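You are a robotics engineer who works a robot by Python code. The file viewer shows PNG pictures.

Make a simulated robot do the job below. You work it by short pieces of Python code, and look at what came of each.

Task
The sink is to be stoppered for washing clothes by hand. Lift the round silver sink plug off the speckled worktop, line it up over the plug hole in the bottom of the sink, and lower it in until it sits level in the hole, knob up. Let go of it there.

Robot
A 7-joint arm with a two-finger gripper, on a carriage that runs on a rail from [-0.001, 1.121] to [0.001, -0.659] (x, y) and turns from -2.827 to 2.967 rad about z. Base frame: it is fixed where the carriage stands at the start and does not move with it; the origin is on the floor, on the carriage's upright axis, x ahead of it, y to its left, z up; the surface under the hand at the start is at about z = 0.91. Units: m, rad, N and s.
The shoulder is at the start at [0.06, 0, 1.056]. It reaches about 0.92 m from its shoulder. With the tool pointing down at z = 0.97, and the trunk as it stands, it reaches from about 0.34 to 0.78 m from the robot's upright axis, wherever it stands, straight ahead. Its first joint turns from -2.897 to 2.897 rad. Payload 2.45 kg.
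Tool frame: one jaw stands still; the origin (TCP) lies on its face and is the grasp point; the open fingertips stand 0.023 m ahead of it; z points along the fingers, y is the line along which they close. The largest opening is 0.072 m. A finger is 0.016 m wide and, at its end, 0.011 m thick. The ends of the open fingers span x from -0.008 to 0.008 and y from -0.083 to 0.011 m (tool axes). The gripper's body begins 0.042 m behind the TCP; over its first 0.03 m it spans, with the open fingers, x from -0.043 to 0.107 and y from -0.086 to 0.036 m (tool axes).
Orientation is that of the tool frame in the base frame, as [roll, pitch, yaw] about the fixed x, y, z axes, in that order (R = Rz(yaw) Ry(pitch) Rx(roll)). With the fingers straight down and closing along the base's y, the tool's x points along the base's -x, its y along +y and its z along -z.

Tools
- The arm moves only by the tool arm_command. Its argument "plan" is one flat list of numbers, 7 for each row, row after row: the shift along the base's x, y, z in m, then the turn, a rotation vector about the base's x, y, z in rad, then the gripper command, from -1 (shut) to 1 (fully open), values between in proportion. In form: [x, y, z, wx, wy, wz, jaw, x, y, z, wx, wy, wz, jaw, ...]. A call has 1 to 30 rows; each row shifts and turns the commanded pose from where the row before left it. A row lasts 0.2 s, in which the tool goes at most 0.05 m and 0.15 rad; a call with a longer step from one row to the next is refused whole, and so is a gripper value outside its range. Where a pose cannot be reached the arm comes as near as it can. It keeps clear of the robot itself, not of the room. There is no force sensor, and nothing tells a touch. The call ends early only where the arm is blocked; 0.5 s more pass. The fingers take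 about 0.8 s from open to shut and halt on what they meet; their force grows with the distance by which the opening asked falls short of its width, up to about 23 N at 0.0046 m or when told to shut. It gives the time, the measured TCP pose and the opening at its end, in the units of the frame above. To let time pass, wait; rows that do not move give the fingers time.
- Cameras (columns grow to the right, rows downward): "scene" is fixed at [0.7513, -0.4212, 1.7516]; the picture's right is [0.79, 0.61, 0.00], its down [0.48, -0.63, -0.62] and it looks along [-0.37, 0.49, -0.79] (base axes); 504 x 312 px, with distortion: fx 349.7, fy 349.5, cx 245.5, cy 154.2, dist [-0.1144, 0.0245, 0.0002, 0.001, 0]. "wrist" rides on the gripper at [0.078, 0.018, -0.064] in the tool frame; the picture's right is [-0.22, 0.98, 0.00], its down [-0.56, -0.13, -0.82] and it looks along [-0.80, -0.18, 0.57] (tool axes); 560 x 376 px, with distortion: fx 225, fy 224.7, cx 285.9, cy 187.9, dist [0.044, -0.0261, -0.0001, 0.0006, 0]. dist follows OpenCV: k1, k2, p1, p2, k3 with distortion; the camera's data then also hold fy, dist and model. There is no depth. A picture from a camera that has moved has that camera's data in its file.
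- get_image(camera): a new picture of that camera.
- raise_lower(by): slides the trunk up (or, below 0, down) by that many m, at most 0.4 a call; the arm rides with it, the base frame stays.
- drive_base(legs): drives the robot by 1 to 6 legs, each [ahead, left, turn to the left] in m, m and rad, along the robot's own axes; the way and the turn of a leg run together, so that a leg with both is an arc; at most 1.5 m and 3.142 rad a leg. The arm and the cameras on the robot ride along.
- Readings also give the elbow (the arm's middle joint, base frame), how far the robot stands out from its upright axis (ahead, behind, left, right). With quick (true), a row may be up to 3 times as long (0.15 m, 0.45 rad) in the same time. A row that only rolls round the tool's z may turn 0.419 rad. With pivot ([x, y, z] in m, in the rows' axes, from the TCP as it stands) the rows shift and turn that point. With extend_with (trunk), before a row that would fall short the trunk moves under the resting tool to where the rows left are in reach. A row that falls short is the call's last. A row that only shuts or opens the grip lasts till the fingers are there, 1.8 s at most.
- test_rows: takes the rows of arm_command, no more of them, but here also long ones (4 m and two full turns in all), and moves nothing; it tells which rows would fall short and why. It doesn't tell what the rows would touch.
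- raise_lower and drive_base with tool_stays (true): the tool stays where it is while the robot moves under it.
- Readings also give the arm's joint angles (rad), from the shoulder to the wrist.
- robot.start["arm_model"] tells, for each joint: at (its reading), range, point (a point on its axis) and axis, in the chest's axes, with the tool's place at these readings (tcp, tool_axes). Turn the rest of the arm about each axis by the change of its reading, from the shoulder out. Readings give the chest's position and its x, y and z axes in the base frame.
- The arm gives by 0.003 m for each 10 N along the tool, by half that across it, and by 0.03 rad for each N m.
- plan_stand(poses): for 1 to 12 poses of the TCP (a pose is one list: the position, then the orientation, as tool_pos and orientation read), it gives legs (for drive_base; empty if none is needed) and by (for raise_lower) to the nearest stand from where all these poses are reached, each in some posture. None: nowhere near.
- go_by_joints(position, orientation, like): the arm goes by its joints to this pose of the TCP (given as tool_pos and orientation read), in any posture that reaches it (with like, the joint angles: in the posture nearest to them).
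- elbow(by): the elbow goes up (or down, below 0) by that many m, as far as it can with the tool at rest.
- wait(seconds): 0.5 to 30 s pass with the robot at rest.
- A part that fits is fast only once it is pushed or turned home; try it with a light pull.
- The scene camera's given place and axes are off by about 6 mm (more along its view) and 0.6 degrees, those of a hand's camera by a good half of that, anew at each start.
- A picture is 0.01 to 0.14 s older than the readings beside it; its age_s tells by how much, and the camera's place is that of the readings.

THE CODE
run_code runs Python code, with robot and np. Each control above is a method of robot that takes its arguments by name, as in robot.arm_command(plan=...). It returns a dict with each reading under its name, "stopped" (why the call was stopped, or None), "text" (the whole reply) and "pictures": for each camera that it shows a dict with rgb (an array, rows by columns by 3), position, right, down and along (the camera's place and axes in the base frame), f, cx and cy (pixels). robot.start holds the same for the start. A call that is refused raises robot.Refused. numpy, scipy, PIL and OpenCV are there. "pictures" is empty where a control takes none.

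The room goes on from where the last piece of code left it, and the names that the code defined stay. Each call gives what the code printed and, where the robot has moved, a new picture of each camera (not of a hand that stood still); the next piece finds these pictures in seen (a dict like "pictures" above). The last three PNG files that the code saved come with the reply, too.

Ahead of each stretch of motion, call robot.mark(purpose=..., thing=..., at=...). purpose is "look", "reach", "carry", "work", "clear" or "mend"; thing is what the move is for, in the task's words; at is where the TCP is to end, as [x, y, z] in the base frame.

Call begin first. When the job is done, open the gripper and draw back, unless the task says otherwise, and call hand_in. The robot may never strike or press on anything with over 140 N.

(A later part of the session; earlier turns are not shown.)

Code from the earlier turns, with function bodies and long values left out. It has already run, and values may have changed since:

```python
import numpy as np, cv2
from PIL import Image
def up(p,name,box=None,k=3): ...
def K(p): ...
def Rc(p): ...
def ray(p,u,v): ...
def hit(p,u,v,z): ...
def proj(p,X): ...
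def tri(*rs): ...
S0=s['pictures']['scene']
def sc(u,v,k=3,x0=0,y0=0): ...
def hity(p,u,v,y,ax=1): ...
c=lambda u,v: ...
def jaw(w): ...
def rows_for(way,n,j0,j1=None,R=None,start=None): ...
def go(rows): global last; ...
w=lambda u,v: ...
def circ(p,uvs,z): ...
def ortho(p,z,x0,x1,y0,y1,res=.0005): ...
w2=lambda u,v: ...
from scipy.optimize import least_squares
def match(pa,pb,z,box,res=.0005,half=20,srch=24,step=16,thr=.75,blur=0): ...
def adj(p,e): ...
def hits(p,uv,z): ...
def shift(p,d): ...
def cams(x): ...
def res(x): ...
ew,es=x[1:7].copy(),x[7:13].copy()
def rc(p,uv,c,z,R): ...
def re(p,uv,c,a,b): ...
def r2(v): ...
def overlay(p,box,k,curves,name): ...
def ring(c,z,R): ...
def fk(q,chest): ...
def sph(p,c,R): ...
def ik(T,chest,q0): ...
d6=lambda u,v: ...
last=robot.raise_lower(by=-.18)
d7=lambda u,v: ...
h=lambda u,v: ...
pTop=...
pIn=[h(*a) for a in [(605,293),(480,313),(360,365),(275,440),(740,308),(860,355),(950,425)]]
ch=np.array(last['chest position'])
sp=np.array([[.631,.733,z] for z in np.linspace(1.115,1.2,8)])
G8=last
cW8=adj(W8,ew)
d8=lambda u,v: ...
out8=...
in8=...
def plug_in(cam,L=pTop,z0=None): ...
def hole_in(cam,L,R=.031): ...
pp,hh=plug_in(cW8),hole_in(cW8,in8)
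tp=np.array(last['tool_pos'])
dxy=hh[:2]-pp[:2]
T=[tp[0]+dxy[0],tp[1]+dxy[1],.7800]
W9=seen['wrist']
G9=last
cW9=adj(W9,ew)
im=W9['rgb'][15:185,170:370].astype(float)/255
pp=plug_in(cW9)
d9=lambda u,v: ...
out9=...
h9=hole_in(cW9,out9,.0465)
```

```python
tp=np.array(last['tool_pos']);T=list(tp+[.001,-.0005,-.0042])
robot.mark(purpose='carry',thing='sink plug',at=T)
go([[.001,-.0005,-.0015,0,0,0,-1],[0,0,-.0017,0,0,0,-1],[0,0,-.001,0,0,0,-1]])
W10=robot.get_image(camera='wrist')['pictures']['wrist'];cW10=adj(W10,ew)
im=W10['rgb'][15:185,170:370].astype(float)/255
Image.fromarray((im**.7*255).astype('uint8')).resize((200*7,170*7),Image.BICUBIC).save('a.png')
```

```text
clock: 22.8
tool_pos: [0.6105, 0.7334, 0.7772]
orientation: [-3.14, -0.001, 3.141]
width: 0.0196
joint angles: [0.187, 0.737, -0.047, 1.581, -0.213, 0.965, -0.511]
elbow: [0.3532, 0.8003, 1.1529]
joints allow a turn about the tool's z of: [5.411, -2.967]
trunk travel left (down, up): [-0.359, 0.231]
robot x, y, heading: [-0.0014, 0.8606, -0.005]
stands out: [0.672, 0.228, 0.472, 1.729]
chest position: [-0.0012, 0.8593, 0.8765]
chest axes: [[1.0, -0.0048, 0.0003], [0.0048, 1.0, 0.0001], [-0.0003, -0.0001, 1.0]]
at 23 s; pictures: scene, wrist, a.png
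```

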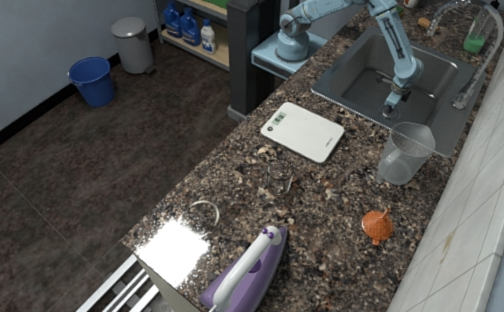

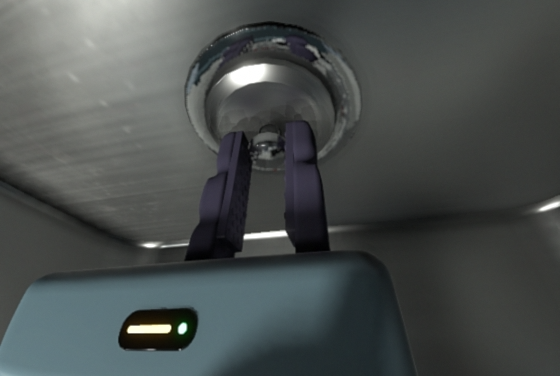

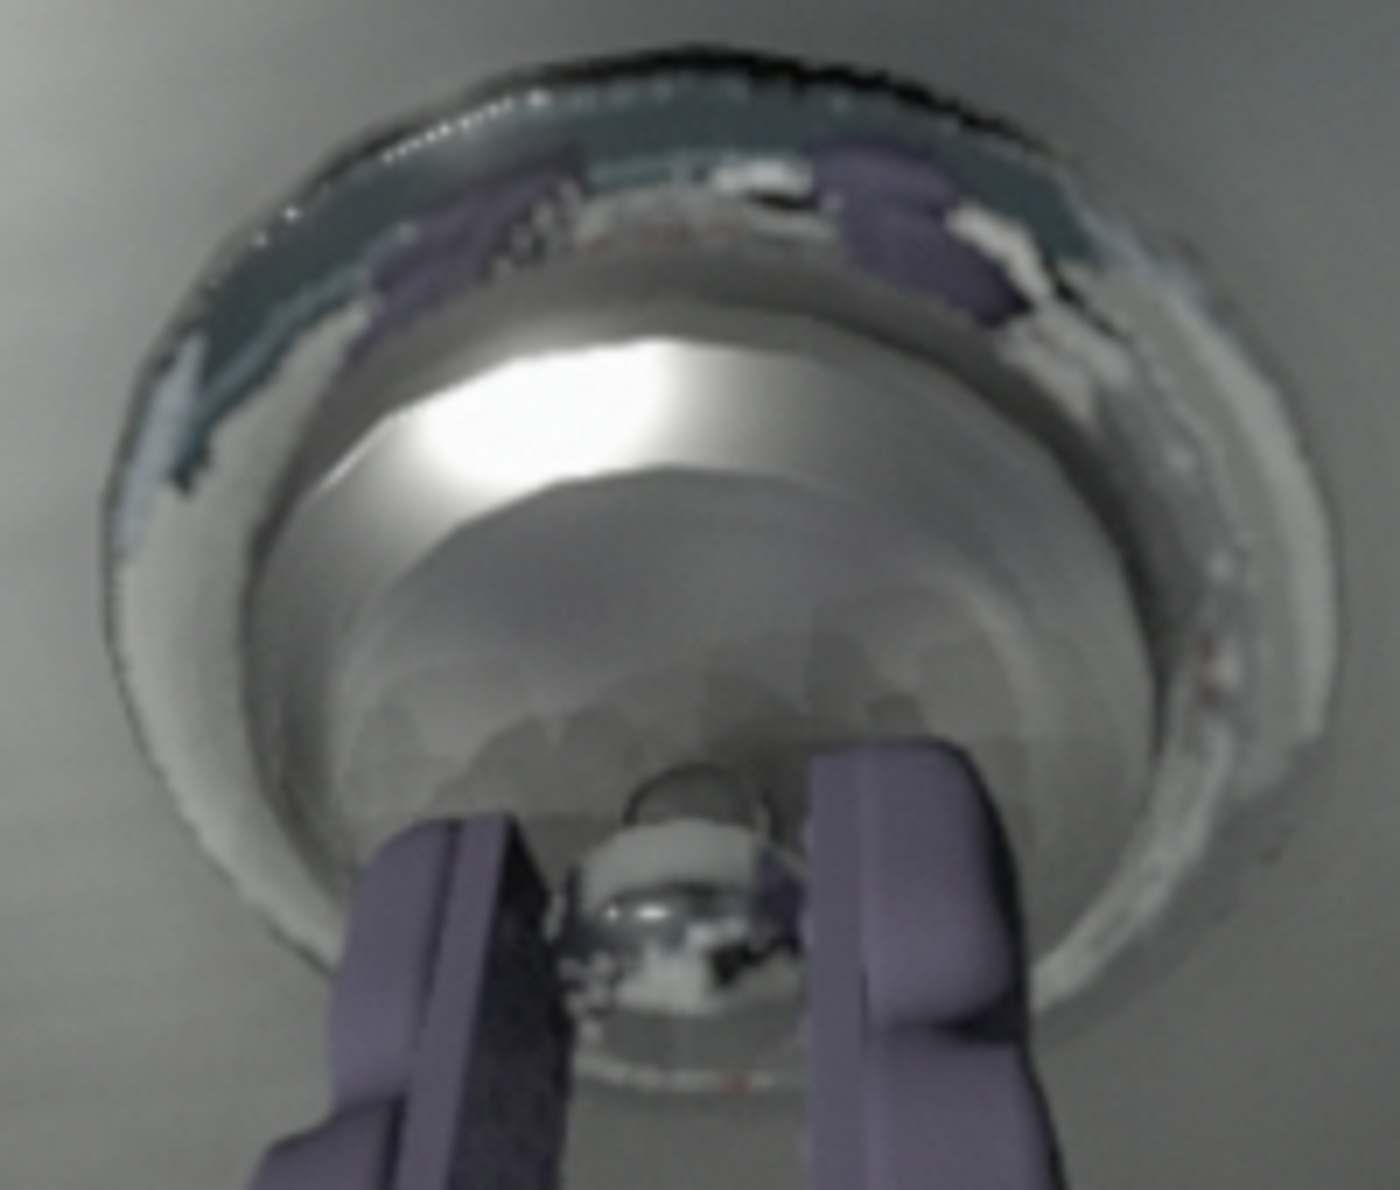

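```python
out10=[d9(*a) for a in [(700,42),(510,72),(350,145),(218,265),(135,400),(100,560),(115,690),(160,790),(240,900),(325,978),(880,70),(1035,135),(1185,245),(1280,385),(1335,550),(1340,700),(690,1098),(1045,1012)]]
p10=plug_in(cW10);h10=hole_in(cW10,out10,.0465);print(p10,h10,h10-p10,p10[2]-.0056-h10[2])
# near-arc only fits at fixed floor height
for cam,L,p_ in((cW9,out9,pp),(cW10,out10,p10)):
    o=least_squares(lambda v:rc(cam,L[:16],v[:2],v[2],.0465)*1000,[.61,.727,.741],x_scale=.001);print(o.x,o.x-p_,np.std(o.fun))
    o=least_squares(lambda v:rc(cam,L,v[:2],v[2],v[3])*1000,[.61,.727,.741,.046],x_scale=.001);print('  ',o.x,o.x[:3]-p_,np.std(o.fun))
for G in (G8,G9,last): print(fk(G['joint angles'],np.zeros(3))[0][7],G['tool_pos'])
print(robot.get_image(camera='scene')['text'])
```

```text
[0.6104 0.7257 0.746 ] [0.6108 0.7268 0.7389] [ 0.0005  0.001  -0.0071] 0.0014969695020312646
[0.611  0.7255 0.7418] [ 0.0017  0.     -0.0066] 0.27306152296949254
   [0.5318 0.7514 0.8453 0.    ] [-0.0775  0.0259  0.0969] 4.768225828068334e-07
[0.6108 0.7276 0.741 ] [ 0.0004  0.0018 -0.005 ] 0.2640872470529973
   [0.5329 0.7521 0.8427 0.    ] [-0.0775  0.0263  0.0967] 4.950100506038385e-07
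[ 0.6136 -0.1185 -0.0636] [0.6131, 0.7389, 0.8121]
[ 0.6099 -0.1202 -0.0968] [0.6098, 0.7364, 0.7792]
[ 0.6113 -0.1216 -0.0986] [0.6105, 0.7334, 0.7772]
taken
at 23 s; pictures: none, as the robot has not moved
```

```python
tp=np.array(last['tool_pos']);T=list(tp+[0,.011,.002])
robot.mark(purpose='clear',thing='sink plug',at=T)
go([[0,.0012,.001,0,0,0,-1],[0,0,0,0,0,0,jaw(.028)],[0,.003,.0005,0,0,0,jaw(.036)],[0,.0045,.001,0,0,0,jaw(.044)],[0,.0023,.0005,0,0,0,jaw(.046)]])
W11=robot.get_image(camera='wrist')['pictures']['wrist'];cW11=adj(W11,ew)
im=W11['rgb'][15:185,145:345].astype(float)/255
Image.fromarray((im**.7*255).astype('uint8')).resize((200*7,170*7),Image.BICUBIC).save('a.png')
```

```text
clock: 24.9
tool_pos: [0.61, 0.748, 0.7782]
orientation: [-3.14, -0.001, 3.139]
width: 0.0456
joint angles: [0.164, 0.73, -0.049, 1.593, -0.211, 0.958, -0.487]
elbow: [0.3565, 0.8069, 1.154]
joints allow a turn about the tool's z of: [5.236, -2.967]
trunk travel left (down, up): [-0.359, 0.231]
robot x, y, heading: [-0.0014, 0.8606, -0.005]
stands out: [0.672, 0.228, 0.472, 1.729]
chest position: [-0.001, 0.8594, 0.8764]
chest axes: [[1.0, -0.0046, 0.0], [0.0046, 1.0, 0.0], [0.0, 0.0, 1.0]]
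at 25 s; pictures: scene, wrist, a.png
```

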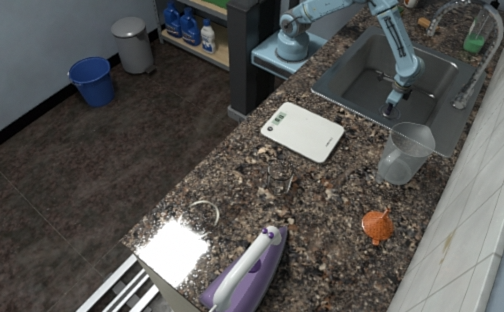

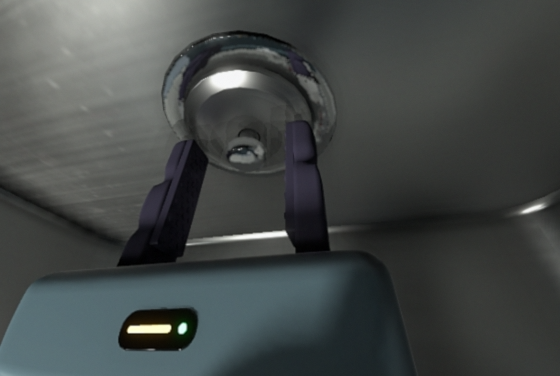

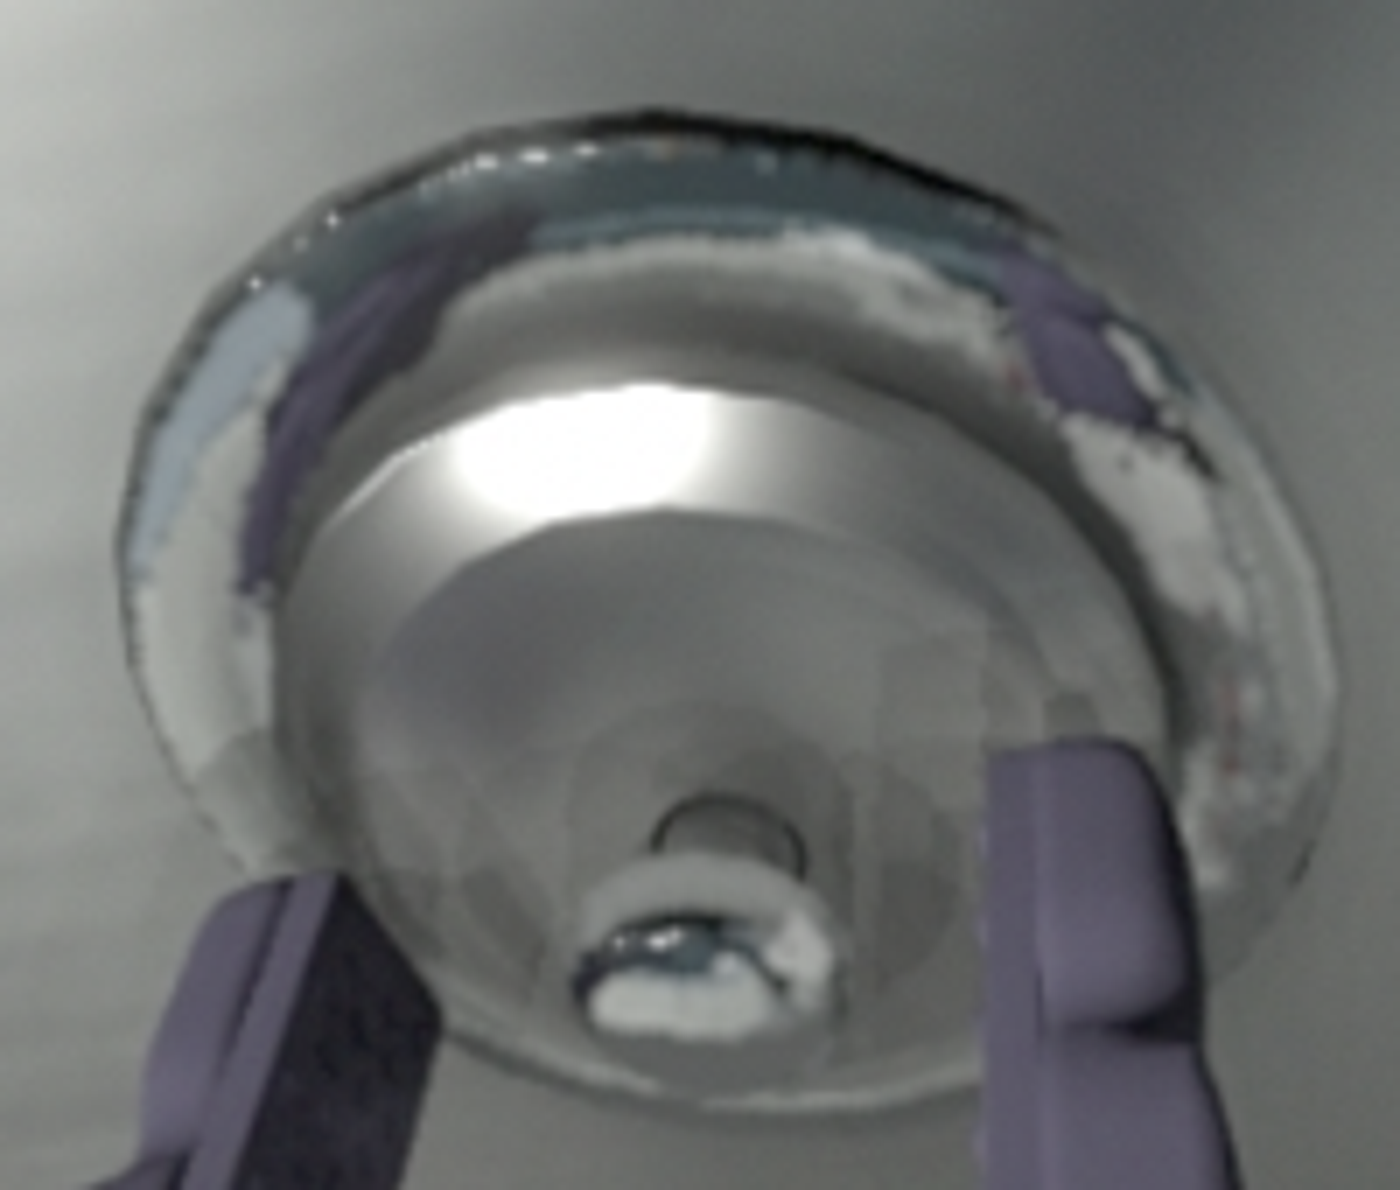

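```python
d11=lambda u,v: sc(u,v,7,145,15)
out11=[d11(*a) for a in [(660,107),(475,128),(325,195),(212,300),(140,420),(112,555),(135,690),(175,790),(240,868),(850,133),(1030,215),(1185,360),(1290,520),(1340,690),(1310,870)]]
top11=[d11(*a) for a in [(660,383),(515,398),(400,455),(315,540),(275,650),(275,750),(800,400),(950,465),(1070,550),(1145,660),(1172,750),(470,1030),(600,1080),(740,1098),(880,1088),(975,1060)]]
in11=[d11(*a) for a in [(665,507),(545,522),(450,570),(385,645),(790,518),(900,565),(990,630)]]
st11=[d11(*a) for a in [(653,845),(670,810),(720,795),(770,808),(800,845),(805,875)]]
p11=plug_in(cW11,top11);h11=hole_in(cW11,out11,.0465);print(p11,h11,h11-p11,rc(cW11,top11,p11[:2],p11[2],.034).round(4))
def tiltfit(cam,Lt,Li,Ls):
    def f(v):
        n=np.array([v[3],v[4],1]);n/=np.linalg.norm(n);r=[]
        for L,dz,R in((Lt,0,.034),(Li,.0025,.0273),(Ls,.0042,.0057)):
            c_=v[:3]+n*dz
            for u in L:
                o,d=ray(cam,*u);X=o+d*((c_-o)@n)/(d@n);r.append(np.linalg.norm(X-c_)-R)
        return np.array(r)*1000
    o=least_squares(f,[.61,.727,.746,0,0],x_scale=.001);return o.x[:3],np.degrees(o.x[3:]),np.std(o.fun)
print(tiltfit(cW11,top11,in11,st11))
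print(tiltfit(cW10,pTop,pIn,[h(*a) for a in [(553,700),(580,652),(640,632),(700,655),(733,715)]]))
```

```text
[0.609  0.7249 0.7491] [0.6103 0.7255 0.7425] [ 0.0012  0.0006 -0.0066] [ 0.      0.0001 -0.0002 -0.0004 -0.0007 -0.0006  0.0001 -0.0001  0.0004
  0.0003  0.0003  0.0018  0.0008 -0.0006 -0.0009 -0.0007]
(array([0.6098, 0.7245, 0.7476]), array([-0.6186,  2.7264]), np.float64(0.36600475006825134))
(array([0.6103, 0.7257, 0.7458]), array([-0.3066, -0.0261]), np.float64(0.21201668684441521))
at 25 s; pictures: none, as the robot has not moved
```

```python
def ov2(cam,box,k,curves,name):
    q=dict(cam);q['rgb']=(np.clip((cam['rgb']/255.-.05)*2.2,0,1)**.8*255).astype('uint8');overlay(q,box,k,curves,name)
def f(v):
    return np.r_[rc(cW11,top11[:11],v[:2],v[2],.034),rc(cW11,in11,v[:2],v[2]+.0025,.0273),rc(cW11,st11,v[:2],v[2]+.0042,.0057)]*1000
o=least_squares(f,p11,x_scale=.001);pl=o.x;print(pl,o.fun.round(1))
ov2(cW11,(170,50,330,185),9,[(ring(pl,pl[2],.034),'red'),(ring(pl,pl[2]+.0025,.0273),'yellow'),(ring(pl,pl[2]+.0042,.0057),'cyan'),(ring(pl,pl[2]+.0173,.0102),'lime')],'a.png')
q=dict(cW11);ov2(cW11,(170,50,330,185),9,[],'b.png')
```

```text
[0.6095 0.7248 0.7475] [-0.3 -0.  -0.2 -0.1 -0.2  0.2 -0.2 -0.4  0.1  0.2  0.3 -0.   0.2  0.2
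  0.1  0.3  0.  -0.   0.2  0.2  0.1  0.2 -0.1  0.2]
at 25 s; pictures: a.png, b.png
```

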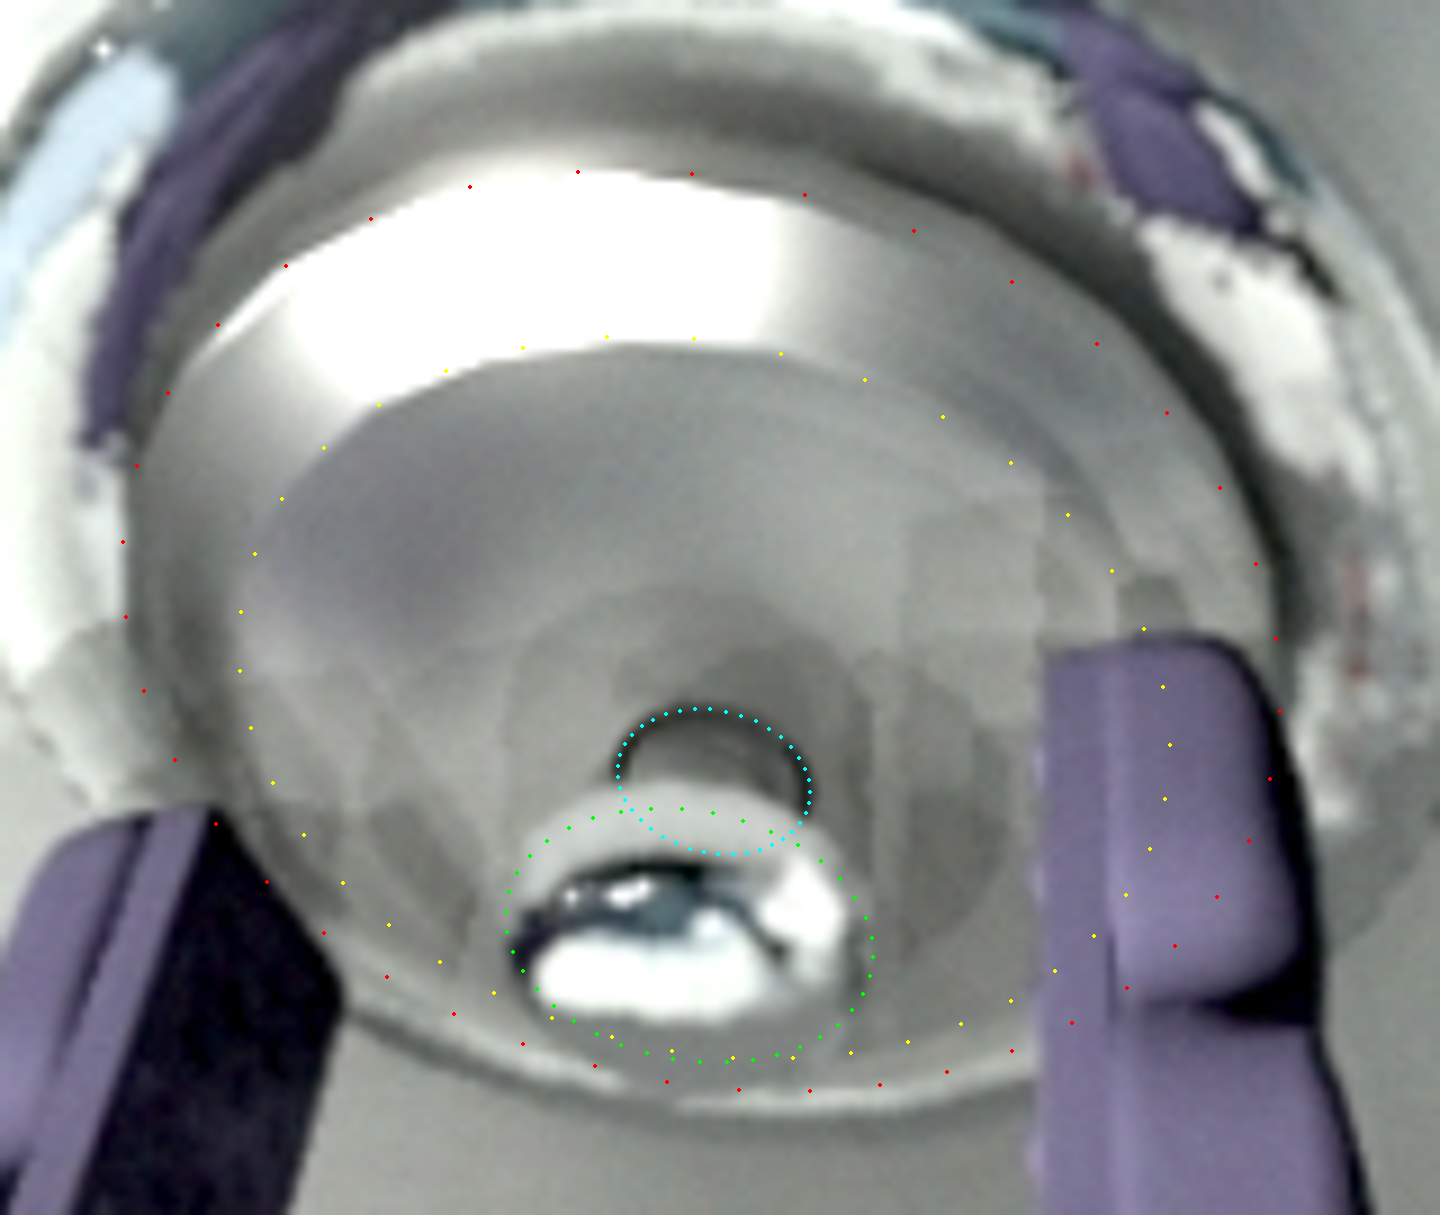

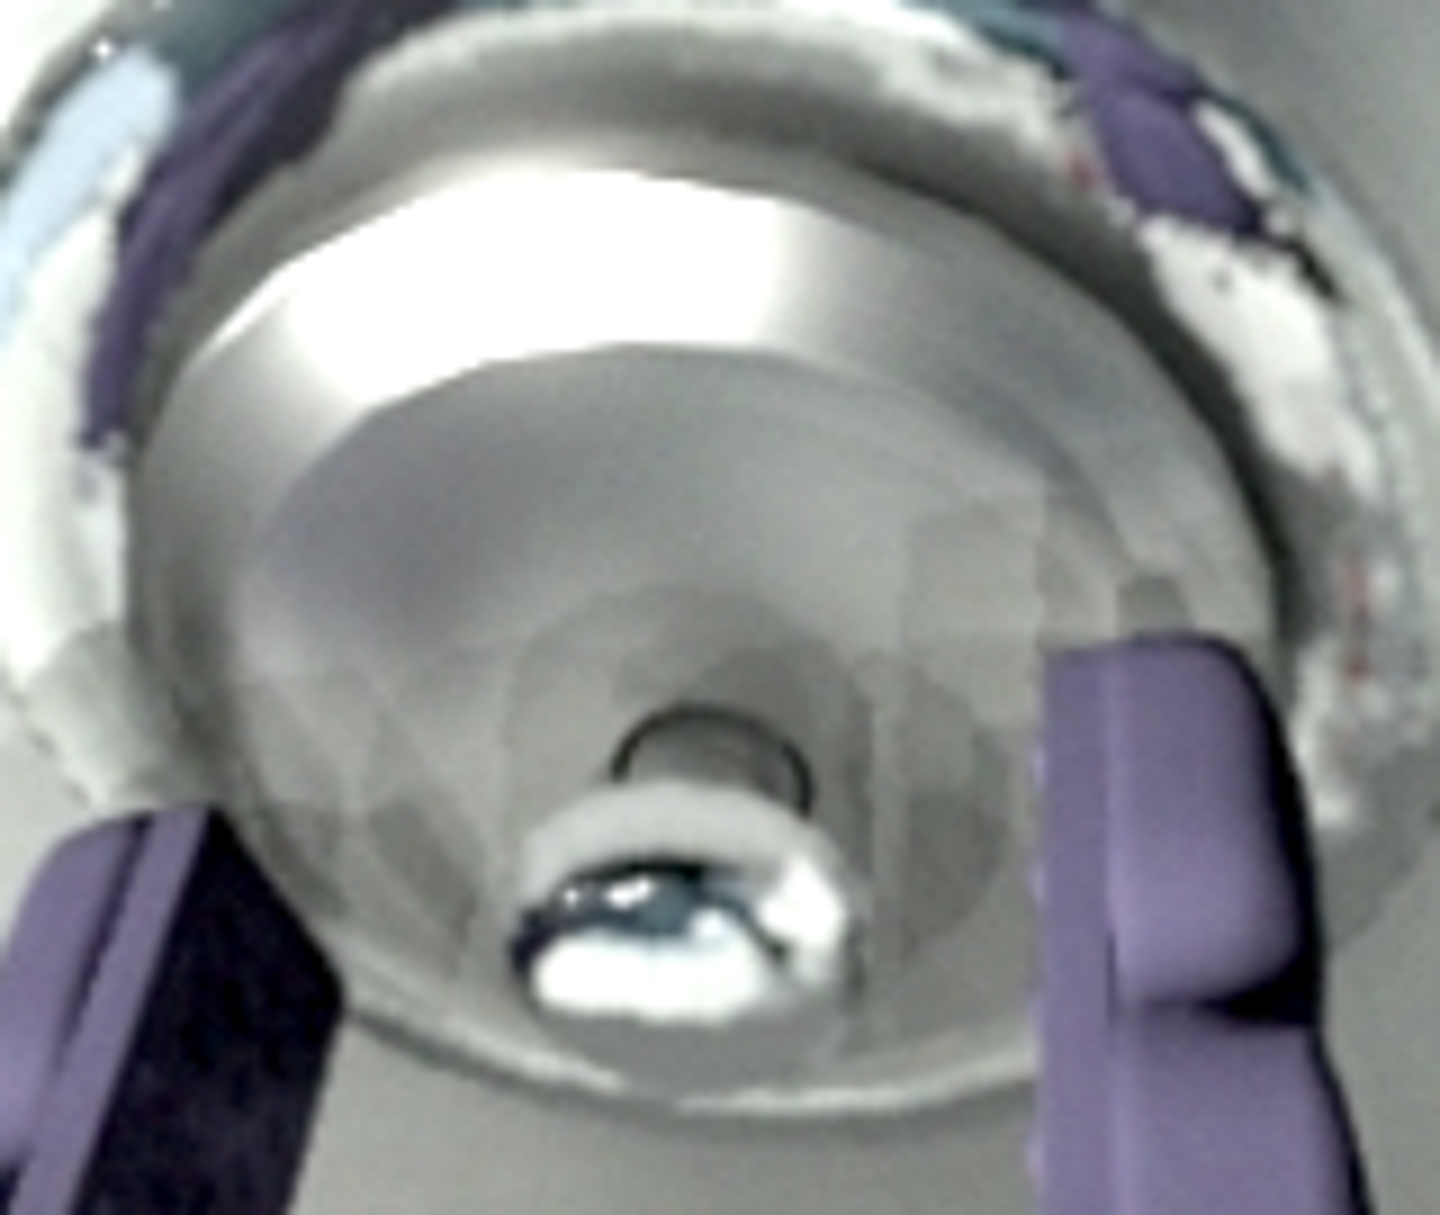

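```python
T=[.48,.675,1.0]
r=rows_for([[.609,.747,.803],[.585,.731,.822],[.535,.698,.848],[.495,.678,.905],T],14,jaw(.046),1)
Q=np.array(last['tool_pos'])+np.cumsum(np.array(r)[:,:3],0);q=np.array(last['joint angles']);cl=[]
for t in Q:
    q=ik(t,ch,q);P=fk(q,ch)[0]
    seg=np.vstack([np.linspace(P[3],P[4],20),np.linspace(P[4],P[5],40)])
    cl.append(np.linalg.norm(seg[:,None]-sp,axis=2).min())
print(np.c_[Q,cl])
assert min(cl)>.105
robot.mark(purpose='clear',thing='sink plug',at=T)
go(r)
Wf=robot.get_image(camera='wrist')['pictures']['wrist'];Sf=robot.get_image(camera='scene')['pictures']['scene']
u,v=proj(adj(Wf,ew),[.61,.726,.745])[0].astype(int)
up(Wf,'a.png',(u-50,v-45,u+50,v+45),10)
Image.fromarray(np.hstack([S0['rgb'],Sf['rgb']])).resize((2016,624),Image.BICUBIC).save('b.png')
```

```text
[[0.61   0.748  0.7832 0.1275]
 [0.6095 0.7475 0.7958 0.1203]
 [0.6054 0.7445 0.8094 0.1133]
 [0.5859 0.7316 0.8214 0.1142]
 [0.5646 0.7171 0.8323 0.1201]
 [0.5413 0.7017 0.8435 0.1308]
 [0.5205 0.69   0.8621 0.1384]
 [0.5021 0.6807 0.888  0.1463]
 [0.4924 0.6774 0.9145 0.1506]
 [0.4863 0.6762 0.9399 0.1556]
 [0.4824 0.6754 0.9633 0.1595]
 [0.4806 0.6751 0.9824 0.1612]
 [0.48   0.675  0.9953 0.1617]
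 [0.48   0.675  1.     0.1619]]
clock: 28.1
tool_pos: [0.4792, 0.6724, 1.0005]
orientation: [-3.138, 0.001, 3.139]
width: 0.0708
joint angles: [0.347, 0.26, -0.079, 1.663, -0.396, 1.442, -0.846]
elbow: [0.1907, 0.8071, 1.2595]
joints allow a turn about the tool's z of: [5.76, -2.269]
trunk travel left (down, up): [-0.359, 0.231]
robot x, y, heading: [-0.0014, 0.8606, -0.005]
stands out: [0.546, 0.228, 0.472, 1.729]
chest position: [-0.001, 0.8594, 0.8764]
chest axes: [[1.0, -0.0046, 0.0], [0.0046, 1.0, 0.0], [0.0, 0.0, 1.0]]
at 28 s; pictures: scene, wrist, a.png
```

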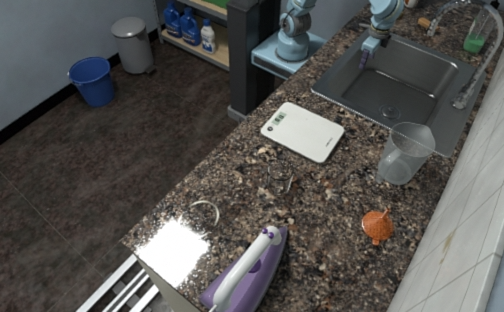

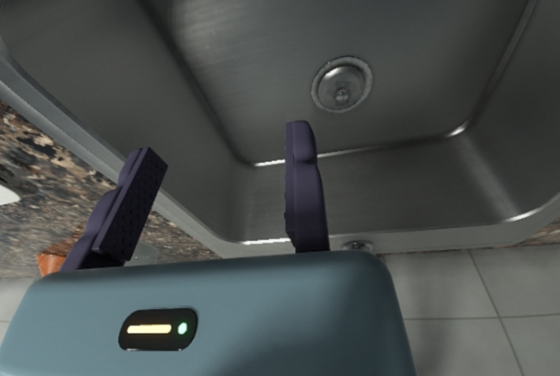

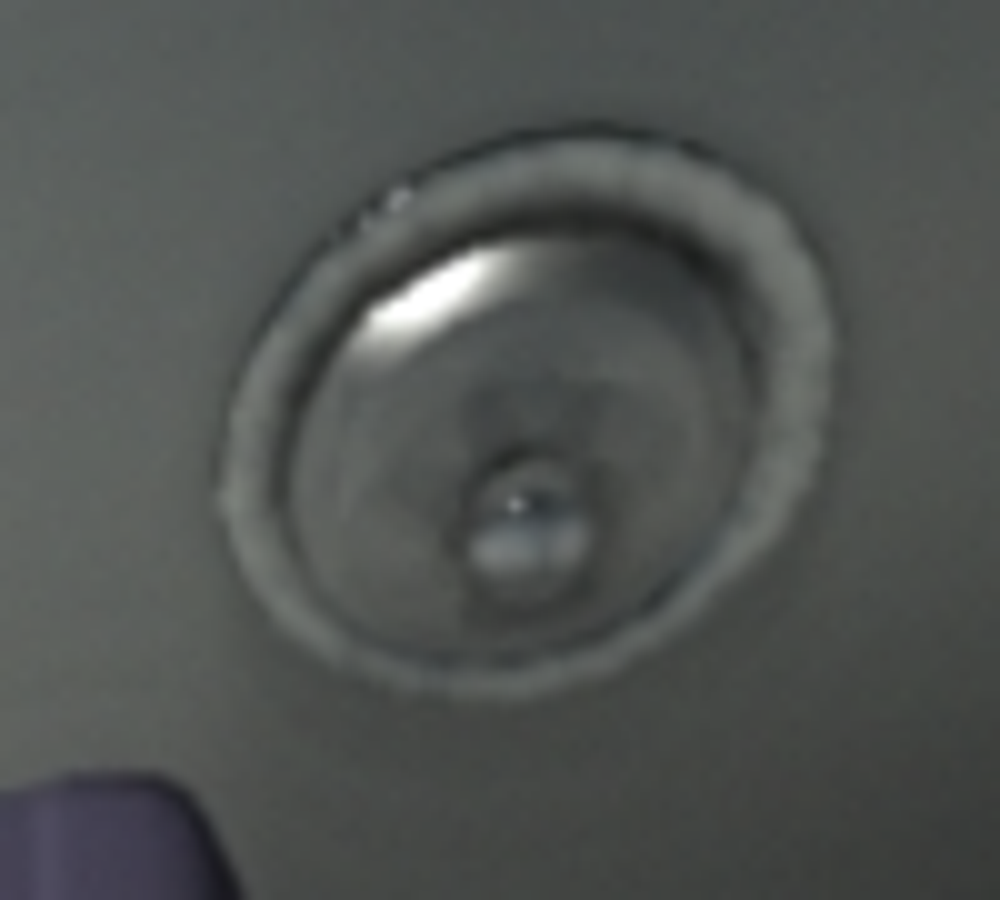

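Request:
hand_in()

```text
Handed in.
```

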